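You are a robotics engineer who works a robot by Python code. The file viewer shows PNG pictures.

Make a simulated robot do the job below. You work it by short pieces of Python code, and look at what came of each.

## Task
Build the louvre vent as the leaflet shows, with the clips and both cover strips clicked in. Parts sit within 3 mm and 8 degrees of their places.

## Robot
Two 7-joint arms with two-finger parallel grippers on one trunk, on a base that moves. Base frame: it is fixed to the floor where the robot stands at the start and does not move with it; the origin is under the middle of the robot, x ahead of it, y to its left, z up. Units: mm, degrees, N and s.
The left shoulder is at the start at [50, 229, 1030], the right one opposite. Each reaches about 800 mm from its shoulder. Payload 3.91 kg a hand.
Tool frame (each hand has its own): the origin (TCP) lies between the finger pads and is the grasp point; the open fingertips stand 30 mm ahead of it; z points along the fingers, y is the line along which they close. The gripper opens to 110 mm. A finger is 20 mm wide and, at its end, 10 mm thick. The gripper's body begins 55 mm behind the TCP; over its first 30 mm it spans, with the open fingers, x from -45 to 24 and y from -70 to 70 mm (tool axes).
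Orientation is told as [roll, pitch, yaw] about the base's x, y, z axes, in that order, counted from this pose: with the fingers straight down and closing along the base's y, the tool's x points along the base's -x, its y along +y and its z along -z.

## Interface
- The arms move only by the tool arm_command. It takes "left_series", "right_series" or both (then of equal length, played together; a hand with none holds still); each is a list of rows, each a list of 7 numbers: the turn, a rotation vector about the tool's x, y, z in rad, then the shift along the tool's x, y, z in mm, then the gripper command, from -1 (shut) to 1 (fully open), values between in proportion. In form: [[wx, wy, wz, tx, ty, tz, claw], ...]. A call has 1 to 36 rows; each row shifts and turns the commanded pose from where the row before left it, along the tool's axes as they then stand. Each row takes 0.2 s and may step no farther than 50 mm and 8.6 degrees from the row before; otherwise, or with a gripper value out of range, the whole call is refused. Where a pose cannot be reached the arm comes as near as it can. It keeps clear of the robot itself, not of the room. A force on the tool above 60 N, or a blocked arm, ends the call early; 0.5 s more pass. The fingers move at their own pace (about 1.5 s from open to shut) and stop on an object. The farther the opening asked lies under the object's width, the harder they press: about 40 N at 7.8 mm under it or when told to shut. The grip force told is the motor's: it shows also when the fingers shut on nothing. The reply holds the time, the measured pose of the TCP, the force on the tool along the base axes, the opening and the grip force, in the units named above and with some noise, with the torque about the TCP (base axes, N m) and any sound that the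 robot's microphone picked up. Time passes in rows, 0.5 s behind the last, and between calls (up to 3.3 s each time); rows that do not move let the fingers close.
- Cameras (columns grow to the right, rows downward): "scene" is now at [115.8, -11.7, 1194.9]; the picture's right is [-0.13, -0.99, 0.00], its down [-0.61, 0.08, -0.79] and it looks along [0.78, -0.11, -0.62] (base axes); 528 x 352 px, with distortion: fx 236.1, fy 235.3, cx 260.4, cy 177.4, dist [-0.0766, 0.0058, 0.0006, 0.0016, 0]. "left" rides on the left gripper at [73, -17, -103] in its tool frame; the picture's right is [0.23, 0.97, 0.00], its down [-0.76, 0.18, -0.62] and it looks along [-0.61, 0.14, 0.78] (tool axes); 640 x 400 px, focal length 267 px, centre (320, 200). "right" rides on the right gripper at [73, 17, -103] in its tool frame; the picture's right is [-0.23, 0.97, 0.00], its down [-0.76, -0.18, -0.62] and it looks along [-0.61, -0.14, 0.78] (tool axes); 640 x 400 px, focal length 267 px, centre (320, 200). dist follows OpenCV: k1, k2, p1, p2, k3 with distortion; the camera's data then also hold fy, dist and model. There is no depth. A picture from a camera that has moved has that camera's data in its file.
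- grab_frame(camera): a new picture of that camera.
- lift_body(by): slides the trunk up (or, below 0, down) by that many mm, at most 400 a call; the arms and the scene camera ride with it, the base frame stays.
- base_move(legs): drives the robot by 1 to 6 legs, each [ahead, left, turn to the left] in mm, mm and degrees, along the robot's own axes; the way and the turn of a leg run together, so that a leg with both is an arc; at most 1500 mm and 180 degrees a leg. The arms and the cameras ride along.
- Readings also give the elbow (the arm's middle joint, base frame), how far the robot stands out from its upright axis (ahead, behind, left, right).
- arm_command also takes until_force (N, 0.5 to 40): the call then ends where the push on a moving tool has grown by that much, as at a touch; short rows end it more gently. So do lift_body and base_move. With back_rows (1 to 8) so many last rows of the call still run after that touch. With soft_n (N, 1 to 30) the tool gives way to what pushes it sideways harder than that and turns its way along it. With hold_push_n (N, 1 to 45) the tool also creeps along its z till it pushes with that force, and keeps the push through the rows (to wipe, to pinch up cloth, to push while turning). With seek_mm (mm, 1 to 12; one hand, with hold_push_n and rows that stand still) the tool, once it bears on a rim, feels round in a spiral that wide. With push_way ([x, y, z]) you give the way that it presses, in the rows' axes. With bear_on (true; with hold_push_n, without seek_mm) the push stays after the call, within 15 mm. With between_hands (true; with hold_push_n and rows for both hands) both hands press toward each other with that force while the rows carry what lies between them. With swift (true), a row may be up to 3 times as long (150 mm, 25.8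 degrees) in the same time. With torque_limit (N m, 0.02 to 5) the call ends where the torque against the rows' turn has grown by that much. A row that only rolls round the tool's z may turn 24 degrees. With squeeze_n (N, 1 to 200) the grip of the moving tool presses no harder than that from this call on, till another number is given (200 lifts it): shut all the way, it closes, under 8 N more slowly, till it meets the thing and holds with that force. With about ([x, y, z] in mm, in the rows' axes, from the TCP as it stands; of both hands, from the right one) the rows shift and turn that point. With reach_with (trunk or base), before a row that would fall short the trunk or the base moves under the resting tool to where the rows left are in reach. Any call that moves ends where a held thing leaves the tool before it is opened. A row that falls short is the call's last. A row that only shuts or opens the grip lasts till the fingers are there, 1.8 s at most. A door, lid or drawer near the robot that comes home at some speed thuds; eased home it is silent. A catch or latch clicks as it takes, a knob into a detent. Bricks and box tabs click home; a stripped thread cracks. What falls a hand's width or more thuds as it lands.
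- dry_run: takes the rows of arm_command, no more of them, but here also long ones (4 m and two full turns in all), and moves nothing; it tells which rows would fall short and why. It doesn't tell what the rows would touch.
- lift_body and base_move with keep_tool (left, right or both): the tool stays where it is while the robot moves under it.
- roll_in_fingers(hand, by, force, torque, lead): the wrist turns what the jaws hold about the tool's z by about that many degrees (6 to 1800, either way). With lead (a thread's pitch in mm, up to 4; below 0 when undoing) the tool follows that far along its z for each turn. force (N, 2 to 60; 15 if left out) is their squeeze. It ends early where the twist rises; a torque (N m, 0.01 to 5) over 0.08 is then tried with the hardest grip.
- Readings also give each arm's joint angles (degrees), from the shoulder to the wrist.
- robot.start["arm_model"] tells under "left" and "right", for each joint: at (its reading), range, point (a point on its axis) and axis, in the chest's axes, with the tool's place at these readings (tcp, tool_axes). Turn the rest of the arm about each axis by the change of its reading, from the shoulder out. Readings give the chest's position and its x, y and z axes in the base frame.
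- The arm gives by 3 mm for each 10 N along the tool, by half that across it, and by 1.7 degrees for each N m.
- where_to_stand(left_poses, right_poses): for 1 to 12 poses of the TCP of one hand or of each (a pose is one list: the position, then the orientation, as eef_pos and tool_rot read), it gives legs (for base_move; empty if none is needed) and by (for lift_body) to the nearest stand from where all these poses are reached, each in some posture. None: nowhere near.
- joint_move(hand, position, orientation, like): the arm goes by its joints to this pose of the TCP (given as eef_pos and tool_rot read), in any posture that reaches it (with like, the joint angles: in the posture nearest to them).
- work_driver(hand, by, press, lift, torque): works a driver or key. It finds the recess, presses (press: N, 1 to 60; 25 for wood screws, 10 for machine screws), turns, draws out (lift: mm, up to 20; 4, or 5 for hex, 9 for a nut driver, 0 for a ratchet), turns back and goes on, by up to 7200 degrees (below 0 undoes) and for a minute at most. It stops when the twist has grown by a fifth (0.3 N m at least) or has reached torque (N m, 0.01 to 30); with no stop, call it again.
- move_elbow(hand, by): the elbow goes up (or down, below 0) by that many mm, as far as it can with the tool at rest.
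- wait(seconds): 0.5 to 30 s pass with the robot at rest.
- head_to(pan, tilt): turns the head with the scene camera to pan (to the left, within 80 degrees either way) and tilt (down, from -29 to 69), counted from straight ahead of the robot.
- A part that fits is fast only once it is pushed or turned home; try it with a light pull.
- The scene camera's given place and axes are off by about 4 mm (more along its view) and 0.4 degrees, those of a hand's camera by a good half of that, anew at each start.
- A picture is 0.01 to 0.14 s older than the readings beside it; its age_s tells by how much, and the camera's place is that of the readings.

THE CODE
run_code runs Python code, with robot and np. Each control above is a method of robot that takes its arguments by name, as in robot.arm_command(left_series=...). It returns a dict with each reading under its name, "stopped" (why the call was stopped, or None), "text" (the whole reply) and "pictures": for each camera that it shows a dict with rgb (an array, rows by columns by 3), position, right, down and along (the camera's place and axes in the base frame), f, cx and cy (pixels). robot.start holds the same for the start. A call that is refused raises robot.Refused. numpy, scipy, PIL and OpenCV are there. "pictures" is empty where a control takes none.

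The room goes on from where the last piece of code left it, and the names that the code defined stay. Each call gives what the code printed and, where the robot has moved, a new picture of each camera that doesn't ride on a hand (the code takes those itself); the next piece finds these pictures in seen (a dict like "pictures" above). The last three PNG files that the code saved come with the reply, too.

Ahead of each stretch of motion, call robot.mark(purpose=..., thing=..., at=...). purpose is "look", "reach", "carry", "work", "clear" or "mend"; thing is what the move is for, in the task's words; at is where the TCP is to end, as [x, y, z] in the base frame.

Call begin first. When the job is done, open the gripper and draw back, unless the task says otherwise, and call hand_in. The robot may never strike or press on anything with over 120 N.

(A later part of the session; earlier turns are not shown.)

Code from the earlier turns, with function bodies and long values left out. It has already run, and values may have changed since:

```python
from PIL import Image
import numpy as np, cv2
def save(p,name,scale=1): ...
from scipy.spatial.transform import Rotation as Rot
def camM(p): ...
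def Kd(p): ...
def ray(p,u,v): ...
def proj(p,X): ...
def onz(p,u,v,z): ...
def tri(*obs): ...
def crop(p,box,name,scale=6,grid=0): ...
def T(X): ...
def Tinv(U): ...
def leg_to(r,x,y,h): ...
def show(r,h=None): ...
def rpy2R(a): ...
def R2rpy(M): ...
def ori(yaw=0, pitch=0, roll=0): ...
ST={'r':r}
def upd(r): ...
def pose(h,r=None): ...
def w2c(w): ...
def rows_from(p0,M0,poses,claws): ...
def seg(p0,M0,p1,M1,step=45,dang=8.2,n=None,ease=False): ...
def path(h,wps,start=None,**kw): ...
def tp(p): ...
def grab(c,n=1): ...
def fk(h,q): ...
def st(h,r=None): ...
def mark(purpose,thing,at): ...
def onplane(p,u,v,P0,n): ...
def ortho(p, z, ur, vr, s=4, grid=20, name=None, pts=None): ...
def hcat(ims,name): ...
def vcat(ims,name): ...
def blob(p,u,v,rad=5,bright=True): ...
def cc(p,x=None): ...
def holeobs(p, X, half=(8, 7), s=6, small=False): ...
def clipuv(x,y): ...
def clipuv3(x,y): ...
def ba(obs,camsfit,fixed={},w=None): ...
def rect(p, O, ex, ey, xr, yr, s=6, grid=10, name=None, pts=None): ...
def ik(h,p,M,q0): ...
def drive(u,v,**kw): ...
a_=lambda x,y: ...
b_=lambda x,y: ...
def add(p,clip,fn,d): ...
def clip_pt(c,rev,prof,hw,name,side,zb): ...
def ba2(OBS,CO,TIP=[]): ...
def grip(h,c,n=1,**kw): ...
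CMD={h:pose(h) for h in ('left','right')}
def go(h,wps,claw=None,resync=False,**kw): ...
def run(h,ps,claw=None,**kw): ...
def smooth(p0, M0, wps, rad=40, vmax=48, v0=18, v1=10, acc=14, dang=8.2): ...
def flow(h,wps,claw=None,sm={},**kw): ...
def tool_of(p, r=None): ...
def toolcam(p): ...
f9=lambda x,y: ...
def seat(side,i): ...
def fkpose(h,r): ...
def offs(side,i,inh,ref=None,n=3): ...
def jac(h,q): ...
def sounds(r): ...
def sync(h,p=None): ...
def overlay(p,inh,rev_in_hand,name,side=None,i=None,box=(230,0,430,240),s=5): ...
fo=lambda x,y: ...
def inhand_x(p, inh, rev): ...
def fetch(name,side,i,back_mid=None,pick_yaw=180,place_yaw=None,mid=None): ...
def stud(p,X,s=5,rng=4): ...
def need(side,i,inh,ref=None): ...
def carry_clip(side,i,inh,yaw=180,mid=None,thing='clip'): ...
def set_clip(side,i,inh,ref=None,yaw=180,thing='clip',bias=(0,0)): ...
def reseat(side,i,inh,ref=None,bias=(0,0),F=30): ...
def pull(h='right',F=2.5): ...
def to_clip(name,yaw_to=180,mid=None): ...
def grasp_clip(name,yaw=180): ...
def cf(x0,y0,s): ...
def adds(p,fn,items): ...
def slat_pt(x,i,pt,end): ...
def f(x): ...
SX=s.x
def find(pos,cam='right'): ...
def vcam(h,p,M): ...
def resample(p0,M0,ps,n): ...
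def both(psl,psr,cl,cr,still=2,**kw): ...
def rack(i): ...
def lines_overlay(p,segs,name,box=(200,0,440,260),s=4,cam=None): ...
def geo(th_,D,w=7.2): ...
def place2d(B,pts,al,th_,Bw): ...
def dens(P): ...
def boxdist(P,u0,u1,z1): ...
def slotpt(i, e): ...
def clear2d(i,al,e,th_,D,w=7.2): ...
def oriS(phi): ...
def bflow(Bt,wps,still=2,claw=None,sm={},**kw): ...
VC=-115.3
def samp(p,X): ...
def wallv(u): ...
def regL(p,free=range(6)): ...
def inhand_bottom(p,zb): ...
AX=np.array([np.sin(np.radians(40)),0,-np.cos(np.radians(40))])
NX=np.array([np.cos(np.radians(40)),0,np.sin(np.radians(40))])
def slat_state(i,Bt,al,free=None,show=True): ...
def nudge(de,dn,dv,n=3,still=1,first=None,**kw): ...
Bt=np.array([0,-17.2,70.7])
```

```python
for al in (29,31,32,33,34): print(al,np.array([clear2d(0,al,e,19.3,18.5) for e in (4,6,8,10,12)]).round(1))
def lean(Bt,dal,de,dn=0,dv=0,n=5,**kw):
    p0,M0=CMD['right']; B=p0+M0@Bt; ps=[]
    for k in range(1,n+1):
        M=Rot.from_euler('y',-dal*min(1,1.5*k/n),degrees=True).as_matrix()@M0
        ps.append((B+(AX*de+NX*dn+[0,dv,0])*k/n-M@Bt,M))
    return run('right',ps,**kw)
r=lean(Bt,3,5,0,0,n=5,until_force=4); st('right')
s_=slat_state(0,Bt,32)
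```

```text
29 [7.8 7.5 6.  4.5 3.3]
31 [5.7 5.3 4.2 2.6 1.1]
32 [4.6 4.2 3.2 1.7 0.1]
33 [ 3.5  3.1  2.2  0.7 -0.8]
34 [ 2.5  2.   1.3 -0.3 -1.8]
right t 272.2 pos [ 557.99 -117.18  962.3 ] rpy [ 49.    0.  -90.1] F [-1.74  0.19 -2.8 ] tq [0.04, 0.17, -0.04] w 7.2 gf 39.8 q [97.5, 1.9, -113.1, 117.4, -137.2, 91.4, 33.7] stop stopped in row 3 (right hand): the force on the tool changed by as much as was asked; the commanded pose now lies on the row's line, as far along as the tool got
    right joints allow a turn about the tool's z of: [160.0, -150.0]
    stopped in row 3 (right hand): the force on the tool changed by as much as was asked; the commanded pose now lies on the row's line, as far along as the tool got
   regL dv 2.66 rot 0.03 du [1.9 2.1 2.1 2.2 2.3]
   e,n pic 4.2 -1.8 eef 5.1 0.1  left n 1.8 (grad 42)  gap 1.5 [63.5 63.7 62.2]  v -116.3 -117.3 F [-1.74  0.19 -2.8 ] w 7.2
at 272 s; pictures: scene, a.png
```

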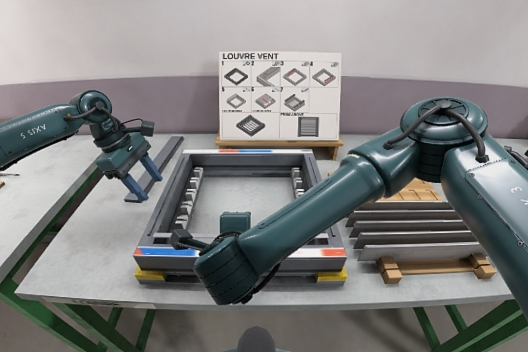

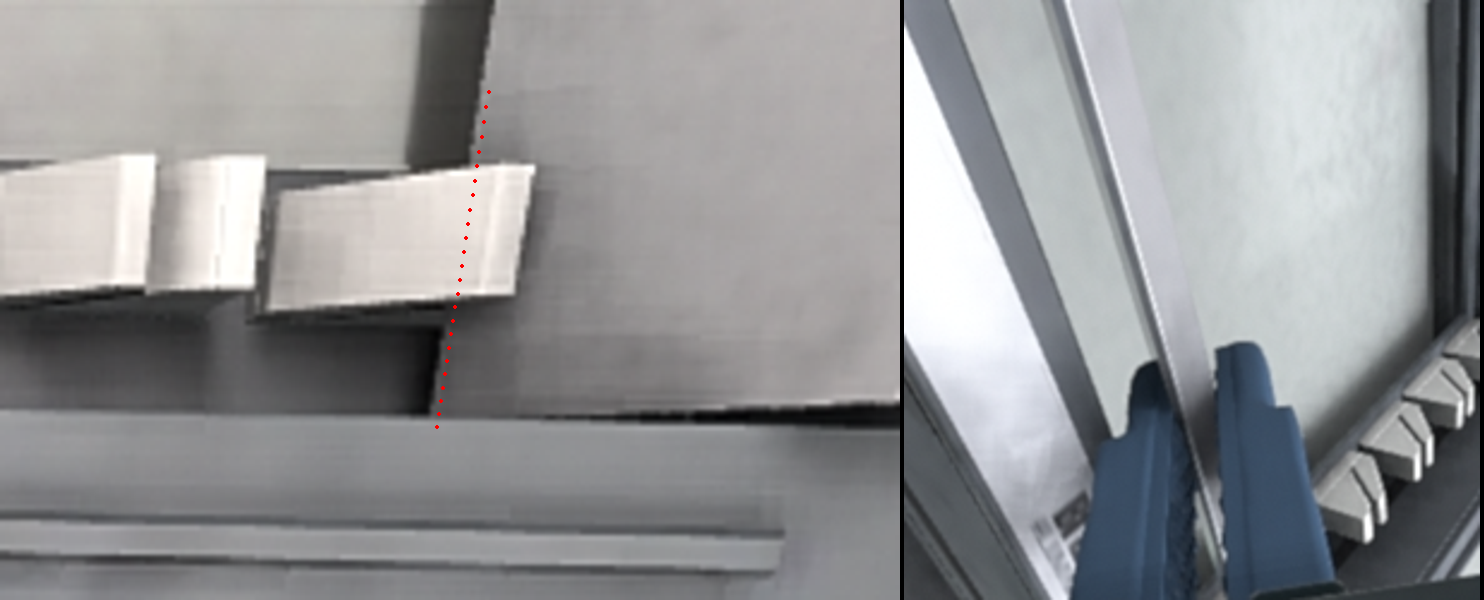

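```python
p0,M0=CMD['right']; B=p0+M0@Bt; ps=[]
for dal,de,dn in [(.3,0,-.7),(.8,.6,-1.1),(1.3,1.5,-1.2),(1.6,2.5,-1.2),(1.8,3.5,-1.2),(1.8,4,-1.2)]:
    M=Rot.from_euler('y',-dal,degrees=True).as_matrix()@M0; ps.append((B+AX*de+NX*dn-M@Bt,M))
r=run('right',ps,until_force=5); st('right')
s_=slat_state(0,Bt,32)
```

```text
err [-1.61  1.49  1.79] [-0.11 -1.   -0.2 ]
right t 273.6 pos [ 556.18 -115.69  958.9 ] rpy [ 51.8  -0.1 -90.3] F [-2.64 -0.55  1.6 ] tq [-0.01, -0.01, -0.01] w 7.2 gf 39.7 q [97.0, 0.8, -114.8, 117.6, -140.1, 93.1, 35.8] stop None
    right joints allow a turn about the tool's z of: [160.0, -140.0]
   regL dv 2.65 rot 0.04 du [1.9 2.  2.1 2.3 2.2]
   e,n pic 5.6 -1.9 eef 6.8 0.1  left n 2.6 (grad 48)  gap 3.1 [61.1 61.9 62.1]  v -115.2 -116.0 F [-2.64 -0.55  1.6 ] w 7.2
at 274 s; pictures: scene, a.png
```

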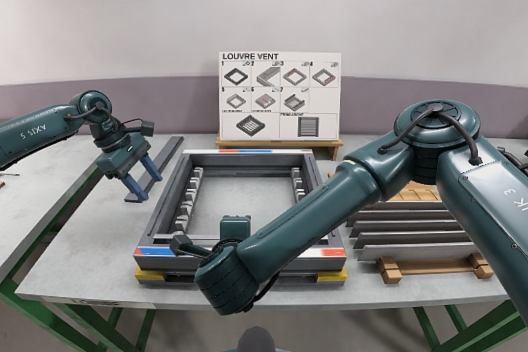

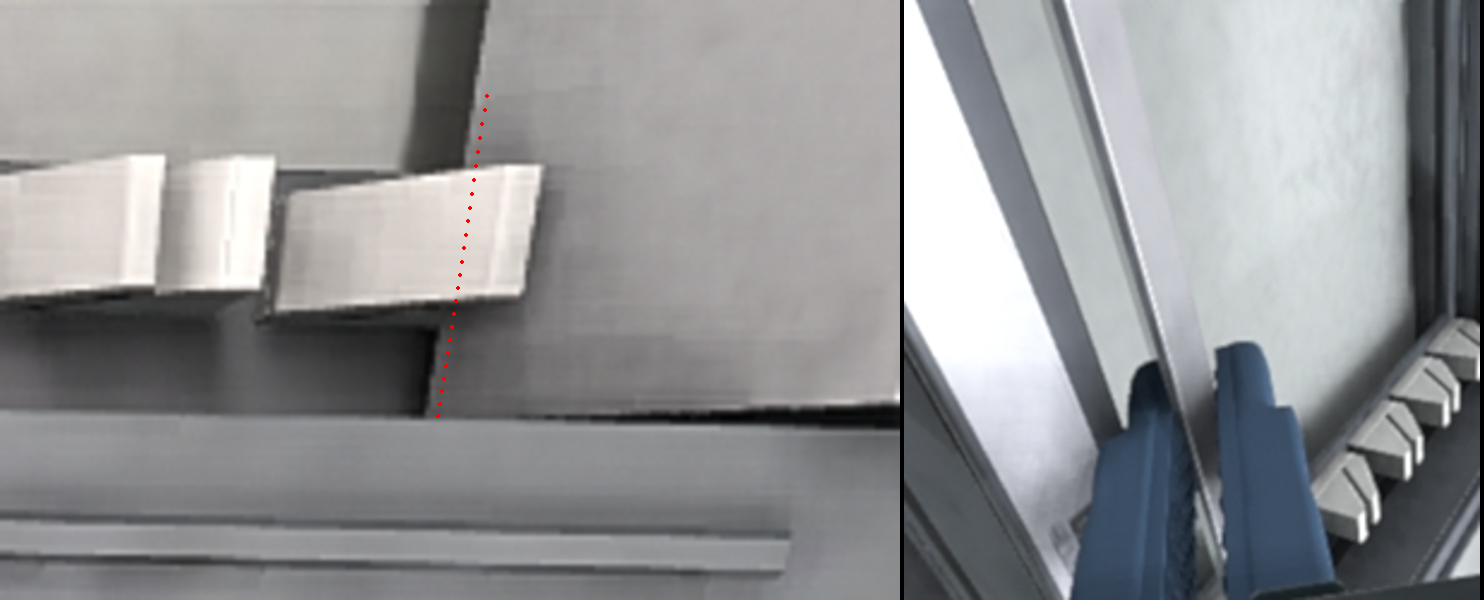

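```python
p0,M0=pose('right'); CMD['right']=(CMD['right'][0],CMD['right'][1])
mark('clear','slat',p0-M0[:,2]*40)
p0,M0=CMD['right']; zt=M0[:,2]; yt=M0[:,1]
r=run('right',[(p0-zt*1.2+yt*.5,M0)]*2,[w2c(13),w2c(13)]); st('right')
pl=grab('left',2)
r=run('right',[(p0-zt*d+yt*.8,M0) for d in (5,11,18,26,34,40,40)]); st('right')
pl2=grab('left',3); pr=grab('right',3)
vcat([Image.fromarray(q['rgb']).crop((380,0,640,120)).resize((1300,600),Image.BICUBIC) for q in (pl,pl2)],'a.png'); save(pr,'b.png',2)
```

```text
err [0.04 1.12 2.34] [-0.11 -1.1  -0.2 ]
right t 274.3 pos [ 557.22 -116.06  960.6 ] rpy [ 51.9  -0.1 -90.3] F [0.6  0.21 2.4 ] tq [-0.02, -0.0, 0.03] w 13.1 gf 0.0 q [97.2, 0.8, -114.7, 117.6, -140.0, 93.1, 35.7] stop None
    right joints allow a turn about the tool's z of: [160.0, -140.0]
   err [-1.56 -0.94 -1.11] [ 0.1 -0.7 -0. ]
right t 275.8 pos [ 525.74 -118.07  981.9 ] rpy [ 51.5   0.1 -90.1] F [-0.33 -0.94 -0.8 ] tq [0.03, -0.03, -0.02] w 13.2 gf 0.1 q [98.8, 0.0, -111.1, 123.3, -136.3, 98.7, 37.9] stop None
    right joints allow a turn about the tool's z of: [160.0, -150.0]
at 276 s; pictures: scene, a.png, b.png
```

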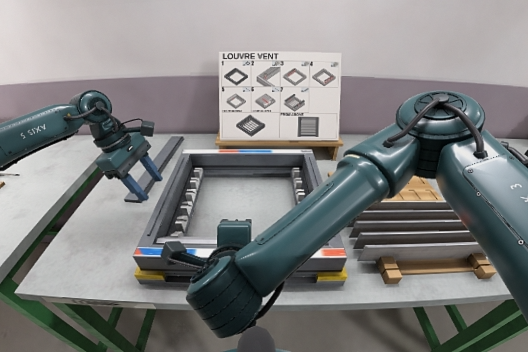

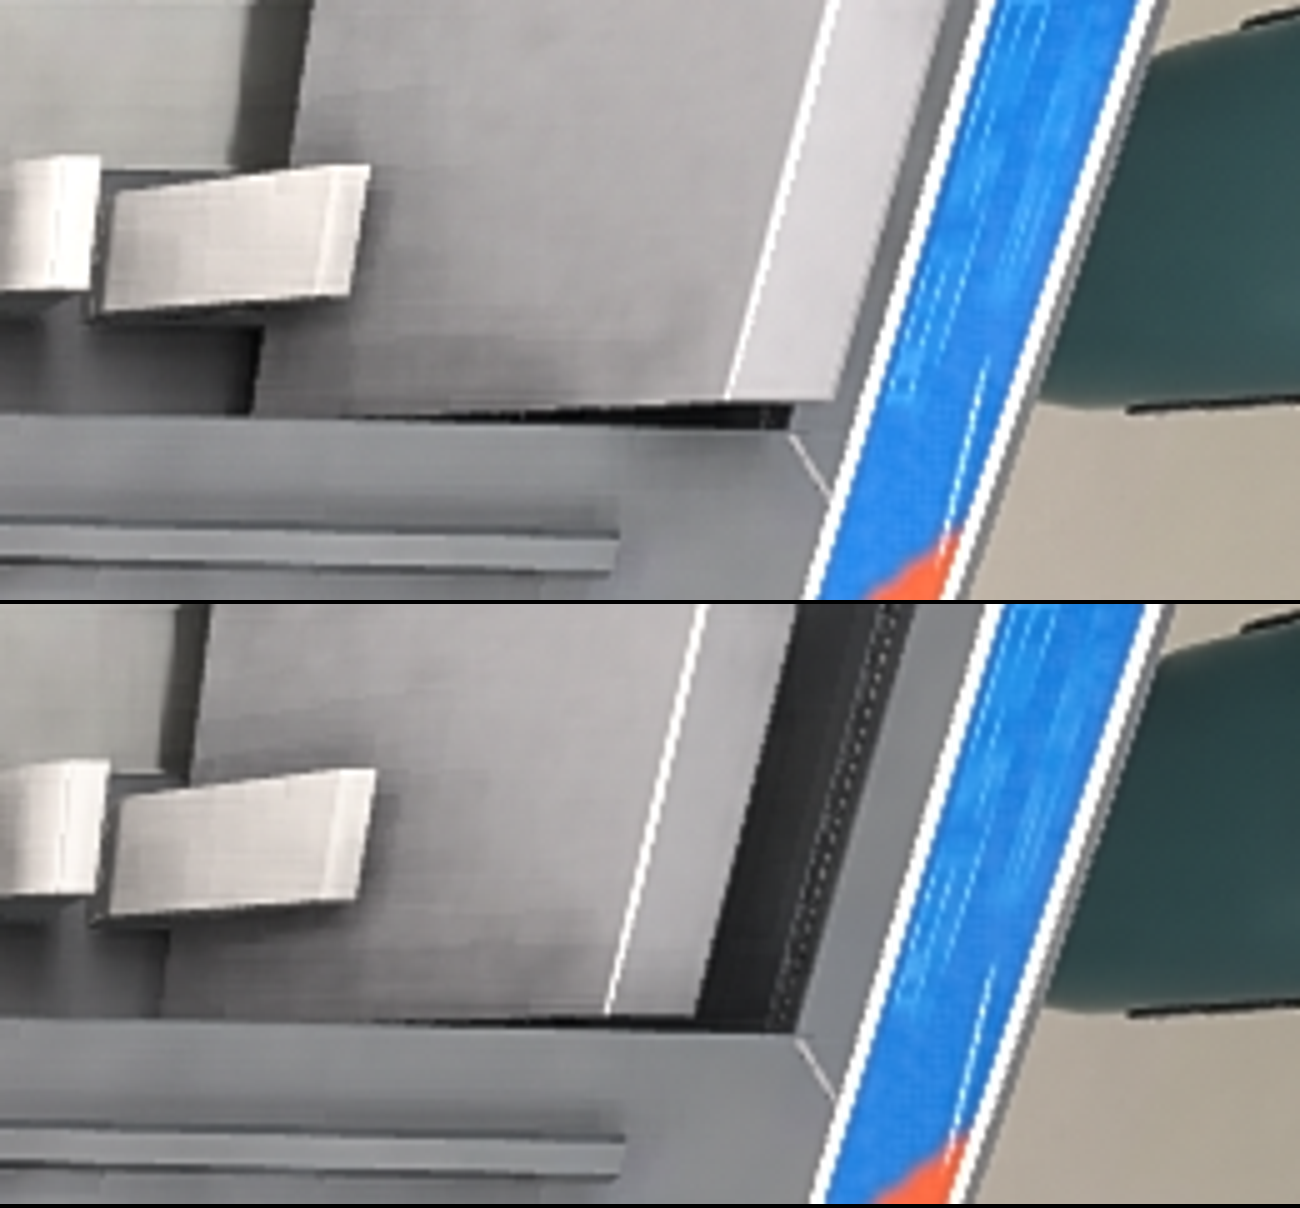

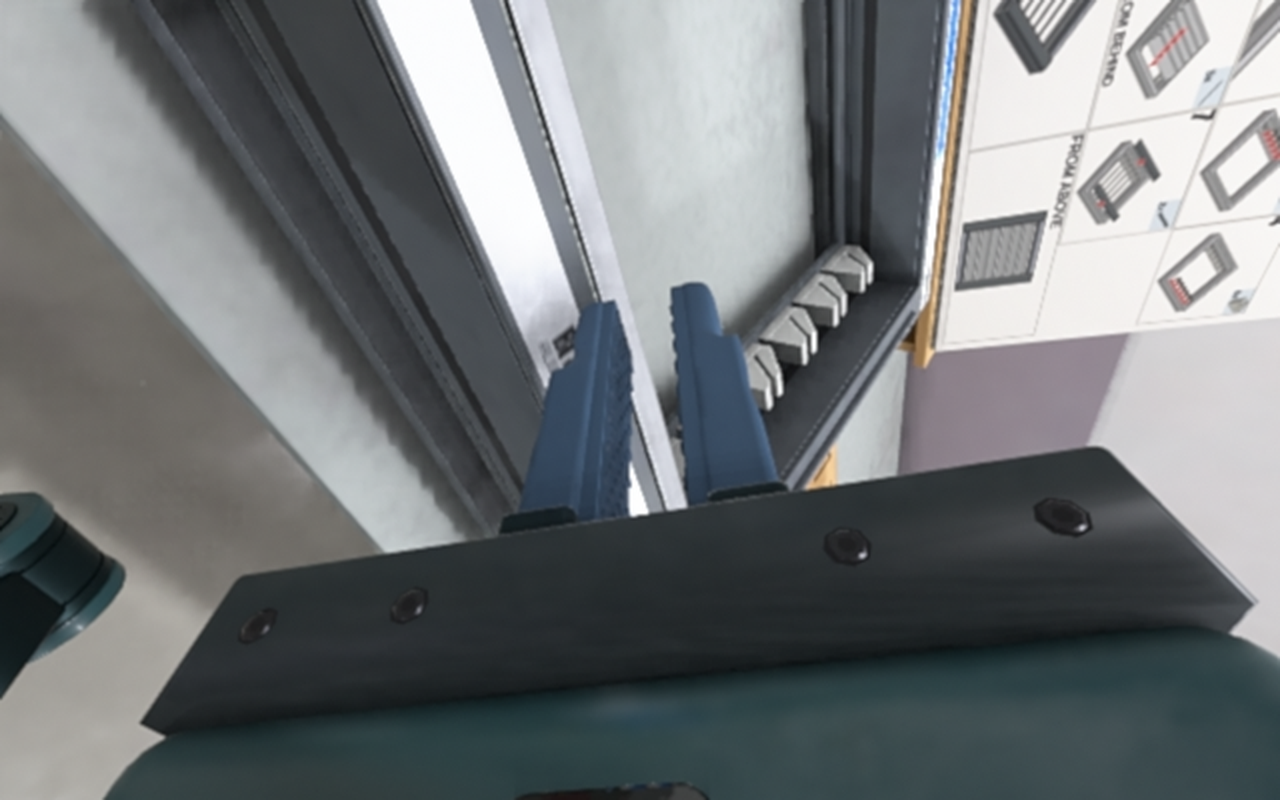

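```python
def slat_depth(i,pl=None,name='a.png'):
    pl=pl or grab('left',3); c=regL(pl,free=range(i+1,6) if i<5 else range(0,0))
    s0=np.array([slotpt(i,0)[0],0,slotpt(i,0)[1]])
    im=rect(c,s0+NX*1.0,AX*-1,(0,-1,0),(-35,60),(-72,-20),12,5)
    im.save(name); return c
c=slat_depth(0,pl2)
fb=cf(380,0,5); s0=np.array([slotpt(0,0)[0],0,slotpt(0,0)[1]])
for n,xy in [('bottom',(211,0)),('bottom',(163,405)),('bend',(705,0)),('bend',(610,408))]:
    X=onplane(c,*fb(*xy),s0+NX,NX); print(n,X,(X-s0)@AX)
k=s0+AX*(26-62.7)+NX
lines_overlay(pr,[(k+[0.4,60,0],k+[-.4,-290,0],'red'),(k+[-11+.4,60,0],k+[-11-.4,-290,0],'lime'),((550.5,64,941.5),(549.6,-295,941.5),'cyan')],'b.png',box=(200,0,400,260),s=4)
```

```text
regL dv 2.59 rot 0.0 du [1.1 1.  1.2 1.2 1.3]
bottom [613.67   4.78 888.13] 25.215073373589778
bottom [613.28  59.66 888.6 ] 24.59544977285807
bend [571.77  18.7  938.07] -39.98033680469341
bend [571.73  62.44 938.12] -40.04192493999663
at 276 s; pictures: a.png, b.png
```

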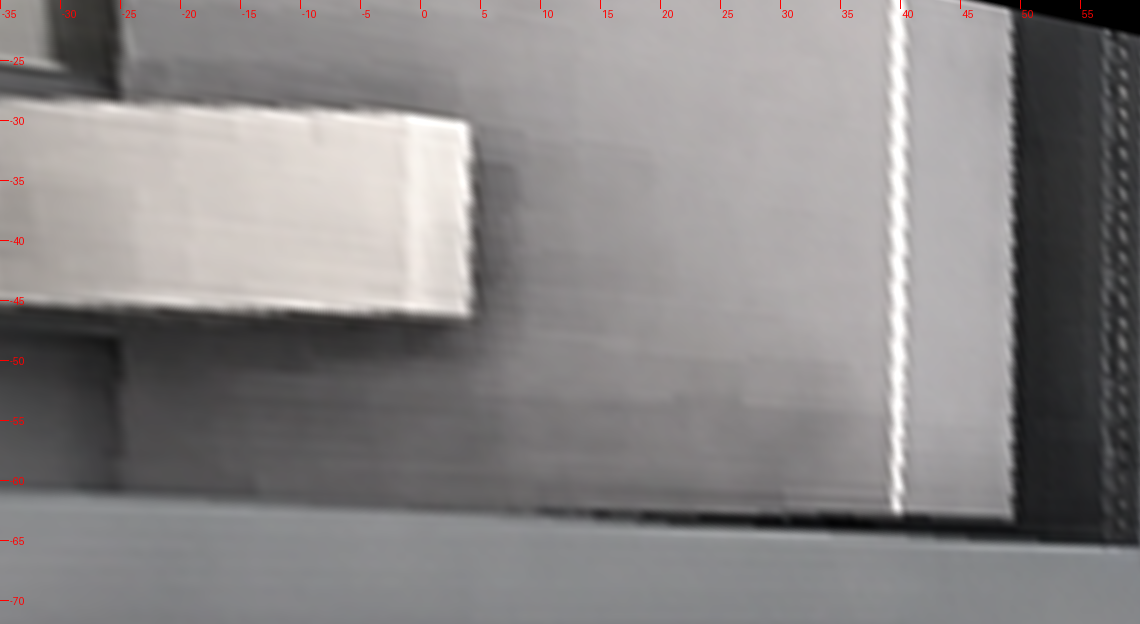

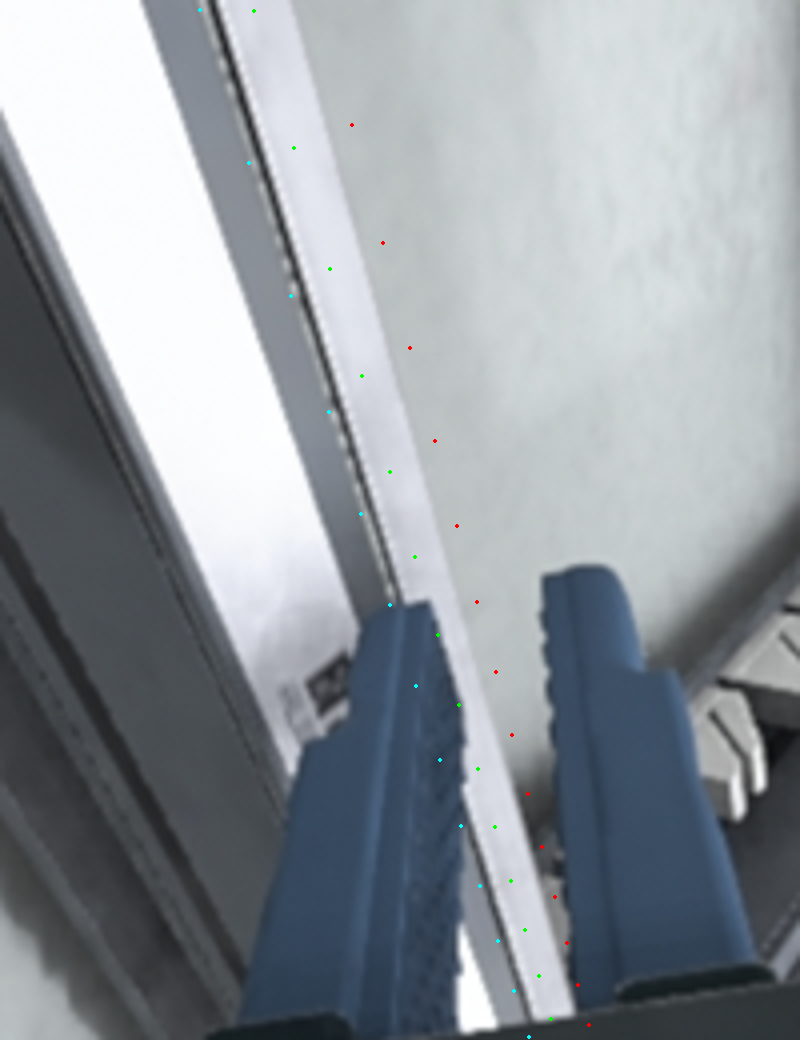

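```python
def rack(i):
    k=slat_pt(SX,i,'k','L')/2+slat_pt(SX,i,'k','R')/2; M=ori(270-0.2,1.3+18.3)
    return k+[-.4,0,0]-M@np.array([0,4.3,11.5]),M
def to_slat(i,dry=False):
    g,M=rack(i); sync('right'); p0,M0=CMD['right']
    mark('reach','slat',g)
    a=p0-M0[:,2]*10+[8,-15,22]; up=g-M[:,2]*72
    mid=np.array([max(575,(a[0]+up[0])/2),-340,1025])
    ps=smooth(p0,M0,[(a,M0,18),(mid,oriS(27),90),(up,M,35),(g-M[:,2]*1.5,M)],dang=6); ps+=[ps[-1]]*2
    d=robot.dry_run(right_series=rows_from(p0,M0,ps,[0]*len(ps)))['text']
    if 'every row' not in d or dry: print(d); return None
    r=run('right',ps,[w2c(13 if k<1 else 22) for k in range(len(ps))]); st('right'); return r
def lip_in_tool(p):
    # bend line of the slat between the fingers, in the tool's y (its z taken as 12)
    tc=toolcam(p); y=np.arange(-3,11,.1); out=[]
    for x in (68,56,44,32):
        g=np.mean([samp(tc,np.stack([np.full_like(y,x+d),y,np.full_like(y,12.)],1)) for d in (-4,-2,0,2,4)],0)
        gr=-np.gradient(g); out.append(y[gr.argmax()])
    return np.array(out)
r=to_slat(1)
p=grab('right',3); g,M=rack(1); print(M.T@(tool_of(p)[0]-g),M.T@(pose('right')[0]-g),lip_in_tool(p))
lines_overlay(p,[(slat_pt(SX,i,k,'L'),slat_pt(SX,i,k,'R'),c) for i in (1,2) for k,c in (('k','red'),('t','lime'),('b','cyan'))],'a.png',box=(230,0,410,260))
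```

```text
err [0.5  1.23 1.73] [-0.17 -0.2  -0.01]
right t 279.3 pos [ 553.64 -558.44  934.5 ] rpy [ 19.8  -0.1 -90.2] F [-0.38  0.13 -1.  ] tq [-0.01, -0.02, -0.04] w 22.1 gf 0.0 q [102.6, 88.7, -115.0, 119.1, -107.3, 62.3, -55.3] stop None
    right joints allow a turn about the tool's z of: [220.0, -110.0]
[ 2.6  -0.57 -3.55] [ 1.24  1.04 -2.96] [5.1 5.1 5.1 5.2]
at 279 s; pictures: scene, a.png
```

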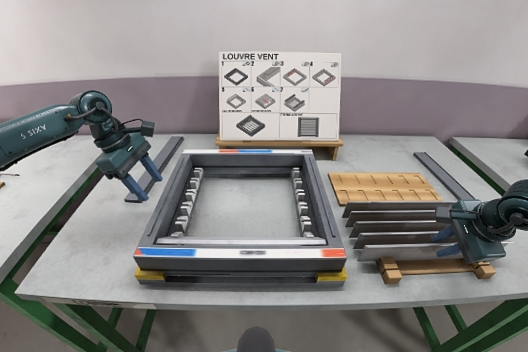

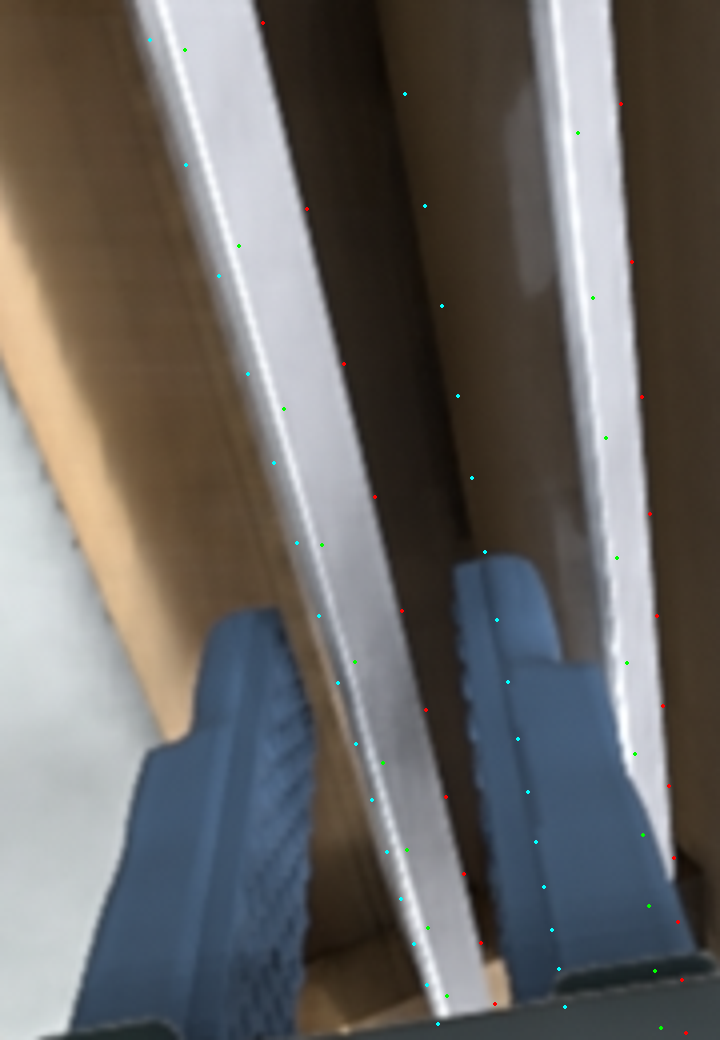

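```python
def grasp_slat(i):
    g,M=rack(i); p=grab('right',2); e=M.T@((tool_of(p)[0]+pose('right')[0])/2-g); y=np.median(lip_in_tool(p))
    dy=y-4.3 if abs(y-4.3+e[1])<2.5 else -e[1]
    d=np.array([-e[0] if abs(e[0])>1.5 else 0,dy,-e[2]]); print('   grasp corr',d,'lip',y,e)
    p0,M0=CMD['right']
    if np.abs(d).max()>.9: run('right',[(p0+M0@d*.9,M0)]*2,[w2c(19),-1])
    r=grip('right',-1); st('right')
    p=grab('right',2); q=(tool_of(p)[0]+pose('right')[0])/2; M=pose('right')[1]
    b=(slat_pt(SX,i,'b','L')+slat_pt(SX,i,'b','R'))/2; Bt=M.T@(b-q); print('   Bt',Bt); sync('right',p)
    return Bt
def carry_slat(i,Bt,al,thh=19.):
    p0,M0=CMD['right']; B0=p0+M0@Bt; hb=slotpt(i,-59); phi=al+thh
    mark('carry','slat',np.array([hb[0],VC,hb[1]])-oriS(phi)@Bt)
    wps=[(B0+[0,0,35],M0,10),(B0+[8,12,122],oriS(22),45),((max(600,(B0[0]+hb[0])/2),-380,984),oriS(31),80),((hb[0]+2,-175,978),oriS(phi-2),40),((hb[0]-4,VC,hb[1]+12),None,12),((hb[0],VC,hb[1]),oriS(phi))]
    sm=dict(dang=6,vmax=42,v0=8,acc=10)
    d=bflow(Bt,wps,dry=True,sm=sm)
    if 'every row' not in d: print(d); return None
    r=bflow(Bt,wps,sm=sm,still=3); st('right')
    p=grab('right',2); yb=inhand_bottom(p,Bt[2]); print('   bottom y',yb)
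    return r,yb
Bt=grasp_slat(1)
if 6.3<ST['r']['right_width']<8.5:
    Bt[1]=-17
    r,yb=carry_slat(1,Bt,35)
    Bt[1]=np.median(yb)+1
    s_=slat_state(1,Bt,35)
```

```text
grasp corr [-1.92  0.8   3.25] lip 5.100000000000007 [ 1.92  0.24 -3.25]
   err [0.22 2.37 3.75] [-0.17 -0.3  -0.01]
right t 280.3 pos [ 555.03 -559.04  934.  ] rpy [ 20.1  -0.1 -90.2] F [ 0.57 -0.2   1.8 ] tq [0.04, -0.07, -0.07] w 7.2 gf 40.2 q [102.3, 88.5, -115.1, 118.6, -107.4, 61.8, -55.4] stop None
    right joints allow a turn about the tool's z of: [220.0, -110.0]
   Bt [ -0.88 -17.85  72.82]
   err [ 1.9  -0.51 -2.15] [ 0.08  0.5  -0.01]
right t 284.2 pos [ 563.75 -114.98 1006.4 ] rpy [ 53.5   0.2 -90.1] F [-0.38  0.13 -2.1 ] tq [0.01, 0.05, -0.03] w 7.2 gf 39.5 q [100.3, 3.3, -108.8, 119.1, -137.1, 95.3, 31.1] stop None
    right joints allow a turn about the tool's z of: [170.0, -180.0]
   bottom y [-18.8 -18.7 -18.8 -18.7 -18.7]
   regL dv 2.56 rot 0.01 du [1.  1.1 1.2 1.2]
   e,n pic -55.4 -1.4 eef -56.0 -1.3  left n 0.3 (grad 85)  gap 3.6 [61.4 61.4 61.6]  v -115.8 -115.7 F [-0.38  0.13 -2.1 ] w 7.2
at 284 s; pictures: scene, a.png
```

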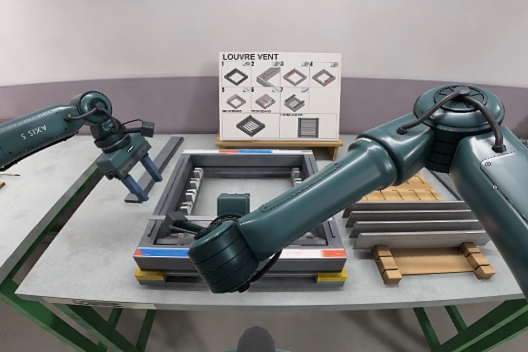

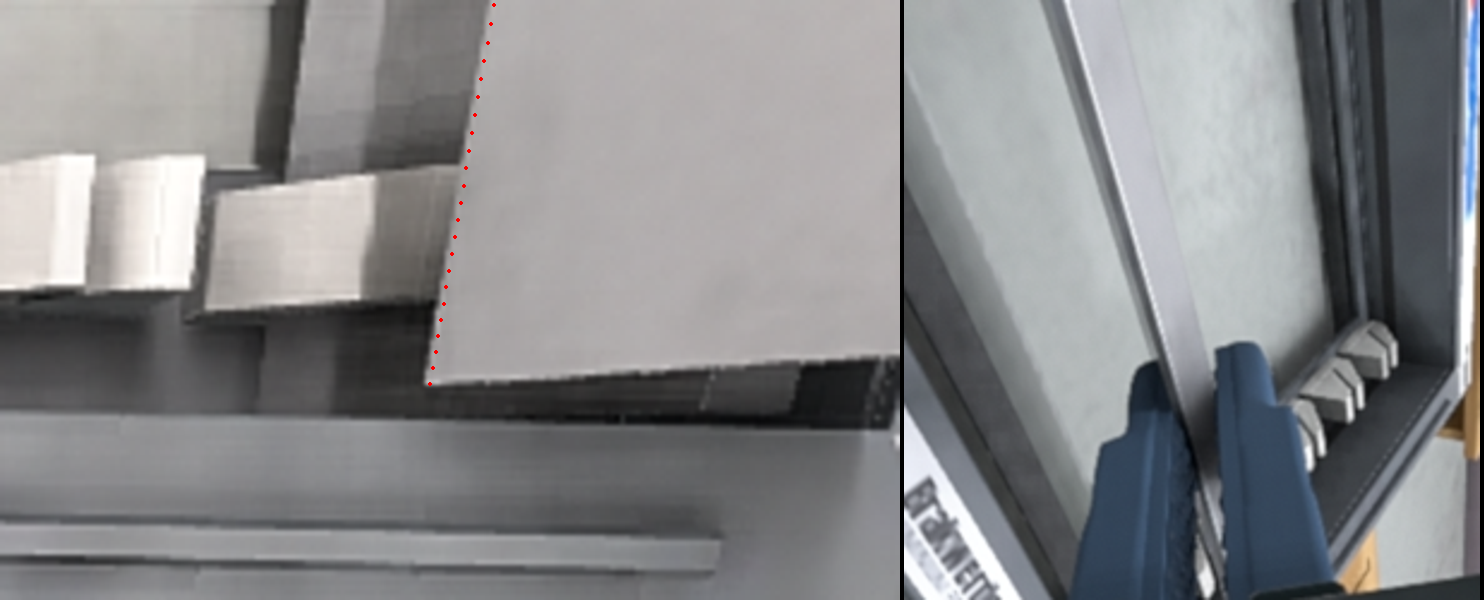

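```python
NT=-0.7
r=nudge(-13-s_['e'],NT-s_['n'],(s_['gap']-2.1)*.9,n=7,first=1,still=1,until_force=3.5); st('right')
s_=slat_state(1,Bt,35)
```

```text
err [ 1.78 -0.02 -1.47] [-0.02  0.4  -0.11]
right t 286.3 pos [ 591.56 -113.16  974.8 ] rpy [ 53.6   0.1 -90.2] F [-0.44 -1.54 -1.3 ] tq [0.02, 0.03, -0.05] w 7.2 gf 40.2 q [97.2, 3.1, -112.9, 113.3, -141.6, 90.3, 30.1] stop None
    right joints allow a turn about the tool's z of: [160.0, -150.0]
   regL dv 2.59 rot 0.02 du [0.9 1.1 1.1 1.2]
   e,n pic -14.0 -1.7 eef -13.9 -0.1  left n -0.2 (grad 66)  gap 1.8 [62.9 63.1 63.3]  v -114.6 -114.1 F [-0.44 -1.54 -1.3 ] w 7.2
at 286 s; pictures: scene, a.png
```

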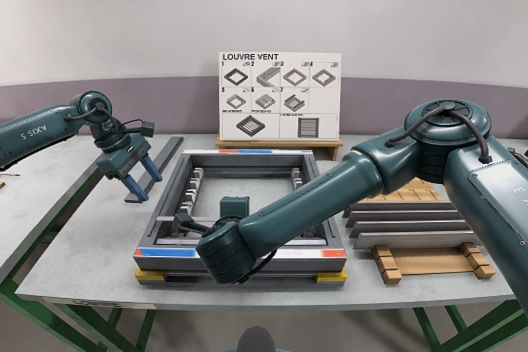

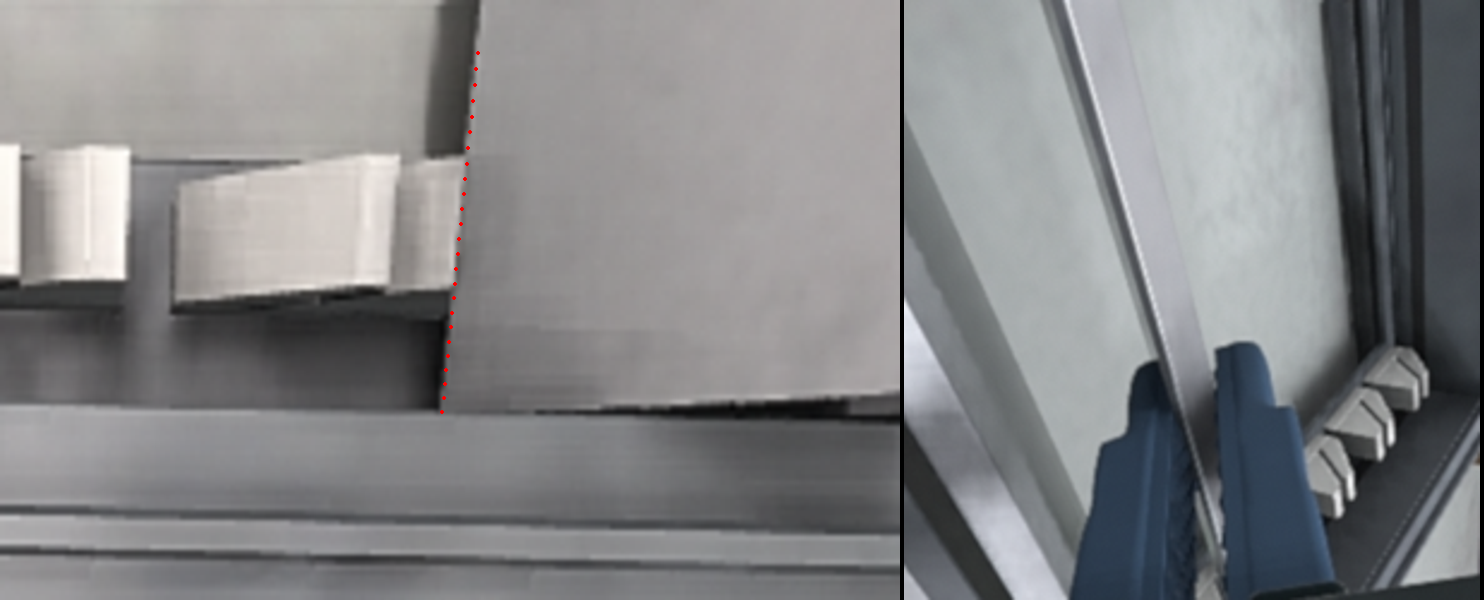

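```python
mark('work','slat',CMD['right'][0]+AX*22)
r=nudge(8-s_['e'],NT-s_['n'],-.6,n=8,first=2,still=0,until_force=4.5); st('right')
s_=slat_state(1,Bt,35)
```

```text
err [ 1.48 -0.13  0.5 ] [-0.02  0.6  -0.11]
right t 288.2 pos [ 605.53 -113.86  960.1 ] rpy [ 53.4   0.1 -90.2] F [ 0.25 -0.19 -1.6 ] tq [-0.01, 0.1, -0.02] w 7.2 gf 40.0 q [95.5, 3.0, -114.7, 110.2, -143.6, 87.6, 29.6] stop None
    right joints allow a turn about the tool's z of: [160.0, -140.0]
   regL dv 2.55 rot 0.0 du [0.9 1.2 1.2 1.4]
   e,n pic 6.7 -1.1 eef 6.4 0.8  left n -1.0 (grad 44)  gap 1.0 [61.  63.9 64. ]  v -112.7 -114.8 F [ 0.25 -0.19 -1.6 ] w 7.2
at 288 s; pictures: scene, a.png
```

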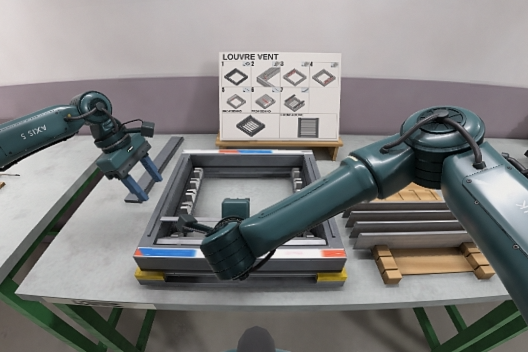

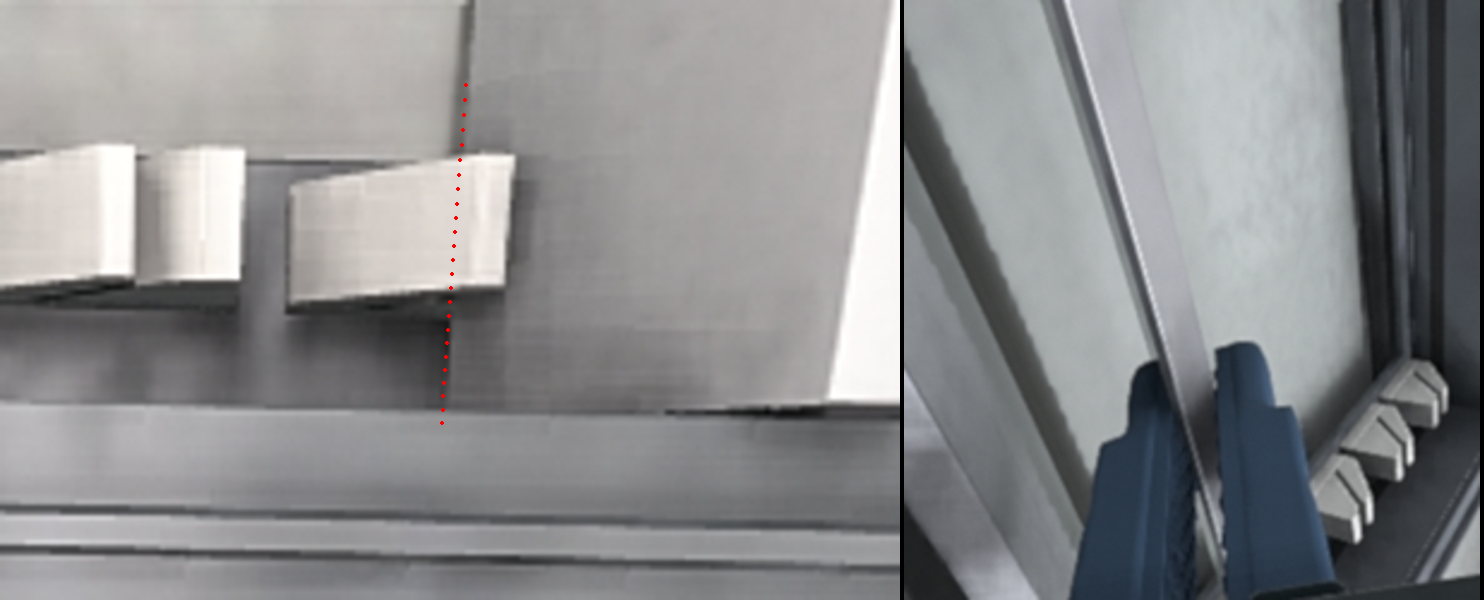

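```python
def release_slat(i):
    p0,M0=CMD['right']; zt=M0[:,2]; yt=M0[:,1]
    mark('clear','slat',p0-zt*40)
    ps=[(p0,M0)]*2+[(p0-zt*d-yt*.5,M0) for d in (4,10,18,28,38,44)]
    r=run('right',ps,w2c(13.5)); st('right')
    return check_slat(i)
def check_slat(i,name='a.png'):
    pl=grab('left',3); pr=grab('right',3); c=regL(pl,free=range(i+1,6))
    s0=np.array([slotpt(i,0)[0],0,slotpt(i,0)[1]])
    # bend and lip tip expected as on the first slat
    k=np.array([569.9+52*i,0,936.2]); b=s0+AX*25+NX*.6
    u0=int(np.clip(proj(c,[k[0]+20,50,920])[0][0],100,540))
    a_=lines_overlay(pl,[(k+[0,10,0],k+[0,62,0],'red'),(b+[0,10,0],b+[0,62,0],'cyan')],None,box=(u0-100,0,u0+100,120),s=4.5,cam=c)
    b_=lines_overlay(pr,[(k+[.4,60,0],k+[-.4,-290,0],'red')],None,box=(200,0,440,260),s=2.3)
    hcat([a_,b_],name); return pl,pr
release_slat(1)
```

```text
err [ 1.01  0.87 -1.06] [-0.02  0.4  -0.01]
right t 290.4 pos [ 569.17 -112.87  984.  ] rpy [ 53.6   0.1 -90.1] F [-0.29 -0.22 -0.3 ] tq [-0.01, -0.02, 0.03] w 13.2 gf 0.1 q [97.6, 2.3, -111.4, 117.0, -140.5, 94.3, 31.9] stop None
    right joints allow a turn about the tool's z of: [160.0, -150.0]
   regL dv 2.63 rot -0.0 du [1.3 1.3 1.1 1.3]
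at 290 s; pictures: scene, a.png
```

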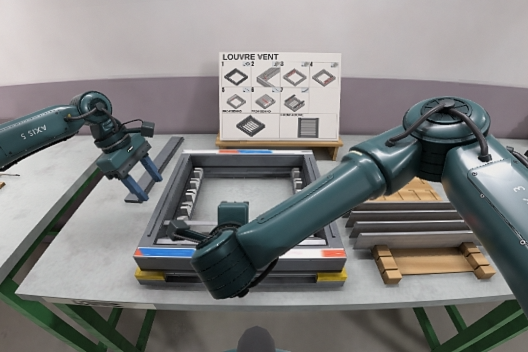

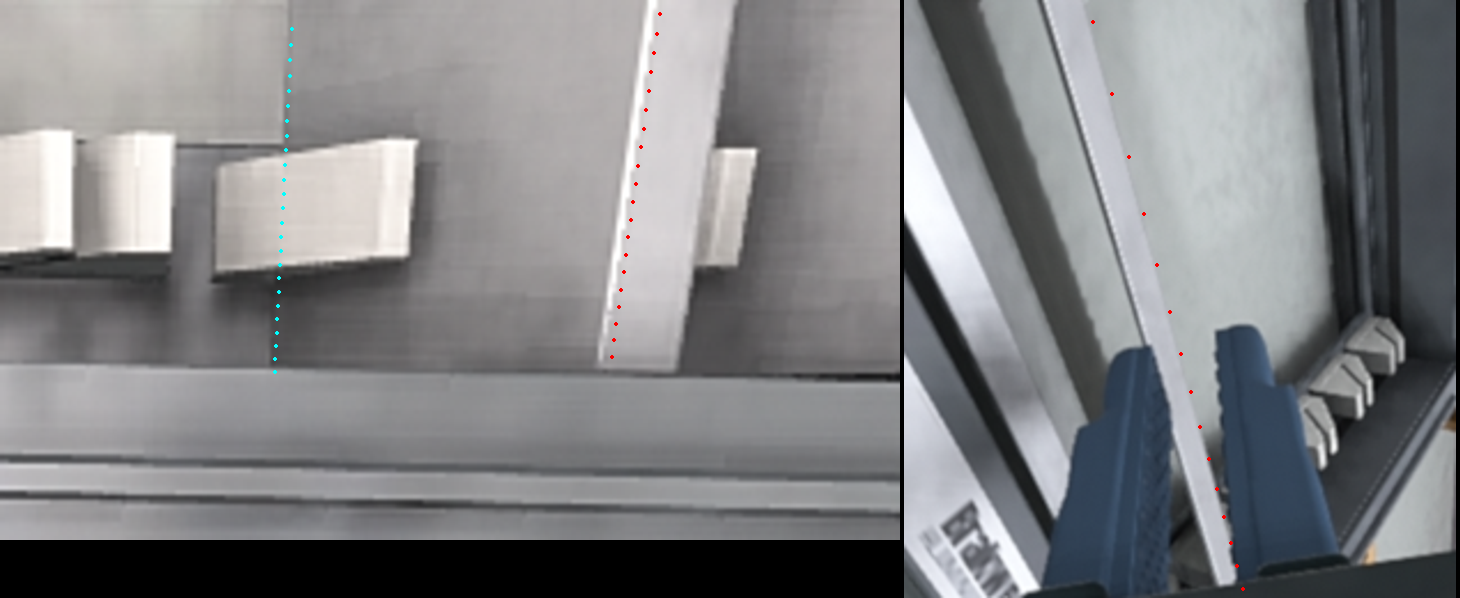

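```python
def fetch_slat(i,al=36.5):
    r=to_slat(i)
    if r is None or r['stopped']: return None,None
    Bt=grasp_slat(i)
    if not 6.0<ST['r']['right_width']<8.8: print('width?'); return None,None
    Bt[1]=-17.5
    o=carry_slat(i,Bt,al)
    if o is None: return Bt,None
    Bt[1]=np.median(o[1])+1
    return Bt,slat_state(i,Bt,al)
Bt,s_=fetch_slat(2)
```

```text
err [-0.78 -0.62  1.33] [ 0.13 -0.1   0.19]
right t 293.4 pos [ 586.47 -560.41  934.1 ] rpy [ 19.7   0.2 -90. ] F [-0.54 -0.02  0.3 ] tq [-0.01, -0.03, -0.01] w 22.2 gf 0.1 q [99.3, 82.6, -112.5, 111.7, -104.5, 60.2, -56.9] stop None
    right joints allow a turn about the tool's z of: [220.0, -110.0]
   grasp corr [0.   1.9  2.72] lip 6.200000000000008 [-0.31 -0.66 -2.72]
   err [-1.   -0.66  1.26] [ 0.13 -0.    0.09]
right t 294.4 pos [ 588.68 -560.45  932.3 ] rpy [ 19.6   0.2 -90.1] F [-1.79  0.63  0.6 ] tq [0.03, 0.06, 0.0] w 7.5 gf 40.2 q [99.1, 82.0, -112.6, 111.1, -104.3, 59.9, -56.9] stop None
    right joints allow a turn about the tool's z of: [230.0, -110.0]
   Bt [ -0.34 -15.91  70.78]
   err [ 1.96  0.19 -3.51] [-0.22  0.2  -0.01]
right t 298.3 pos [ 616.32 -114.82 1003.  ] rpy [ 55.3  -0.1 -90.1] F [ 0.26  0.12 -1.3 ] tq [0.0, 0.06, -0.01] w 7.5 gf 40.3 q [95.1, 6.5, -106.4, 111.4, -143.9, 91.9, 21.6] stop None
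    right joints allow a turn about the tool's z of: [170.0, -180.0]
   bottom y [-17.  -16.9 -16.8 -17.1 -17. ]
   regL dv 2.53 rot 0.01 du [1.2 1.2 1.3]
   e,n pic -55.8 -1.1 eef -55.4 0.4  left n 0.5 (grad 66)  gap 0.8 [64.  64.  63.9]  v -113.9 -115.3 F [ 0.26  0.12 -1.3 ] w 7.5
at 298 s; pictures: scene, a.png
```

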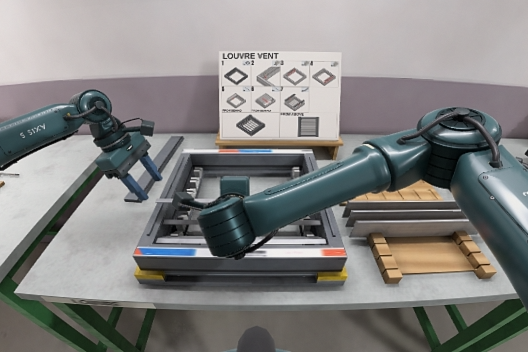

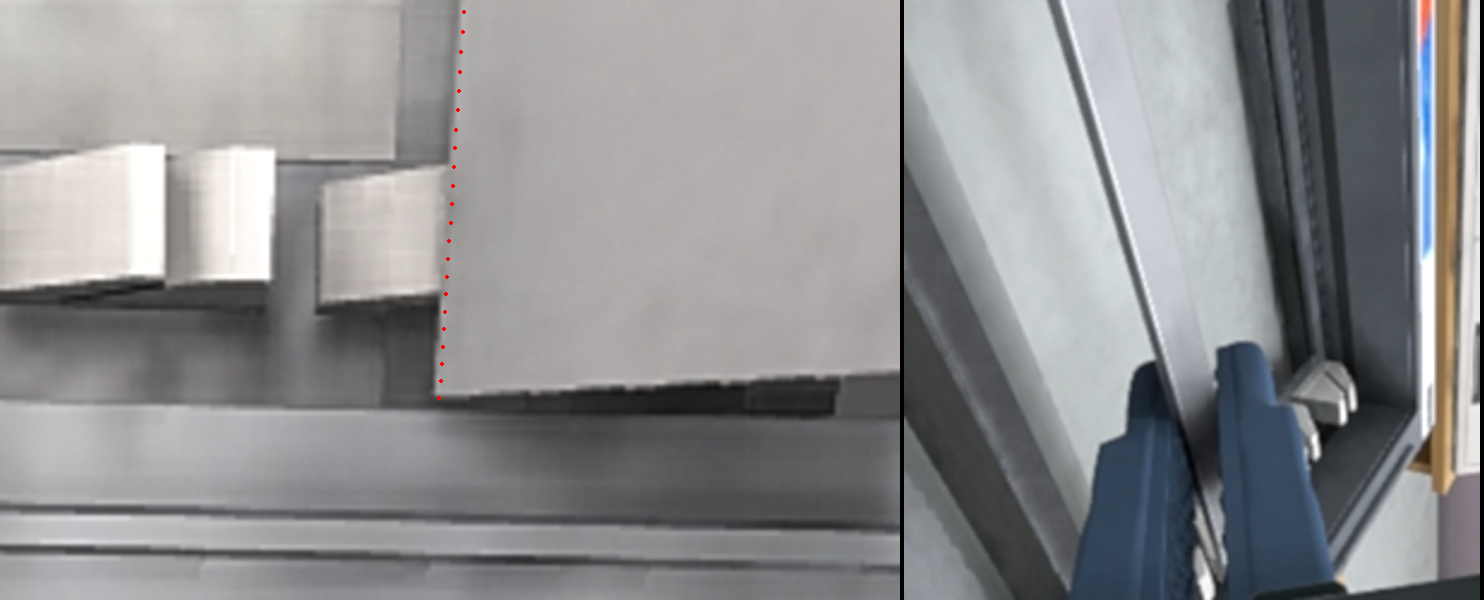

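```python
def insert_slat(i,Bt,s_,al=37):
    r=nudge(-13-s_['e'],NT-s_['n'],(s_['gap']-2.5)*.95,n=7,first=1,still=1,until_force=3.5)
    if r['stopped']: st('right'); slat_state(i,Bt,al); return False
    s_=slat_state(i,Bt,al)
    mark('work','slat',CMD['right'][0]+AX*22)
    dv=float(np.clip(s_['gap']-2.4,-1.2,.8))*.8
    r=nudge(8.5-s_['e'],(NT-s_['n'])*.8,dv,n=8,first=2,still=0,until_force=4.5); st('right')
    s_=slat_state(i,Bt,al)
    if s_['e']<4.5: return False
    Image.open('a.png').save('b.png')
    release_slat(i); return True
print(insert_slat(2,Bt,s_))
```

```text
right t 300.1 pos [ 630.94 -116.39  986.4 ] rpy [ 55.6  -0.5 -90.3] F [ 0.24 -0.83 -0.8 ] tq [-0.1, -0.01, 0.01] w 7.5 gf 39.5 q [93.7, 6.8, -108.4, 108.4, -146.1, 89.1, 20.9] stop stopped in row 6 (right hand): the force on the tool changed by as much as was asked; the commanded pose now lies on the row's line, as far along as the tool got
    right joints allow a turn about the tool's z of: [170.0, -180.0]
    stopped in row 6 (right hand): the force on the tool changed by as much as was asked; the commanded pose now lies on the row's line, as far along as the tool got
   regL dv 2.59 rot 0.01 du [1.2 1.2 1.3]
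   e,n pic -34.7 0.9 eef -33.4 1.3  left n -0.0 (grad 6)  gap 8.0 [56.6 56.8 57.4]  v -118.1 -117.4 F [ 0.24 -0.83 -0.8 ] w 7.5
False
at 300 s; pictures: scene, a.png
```

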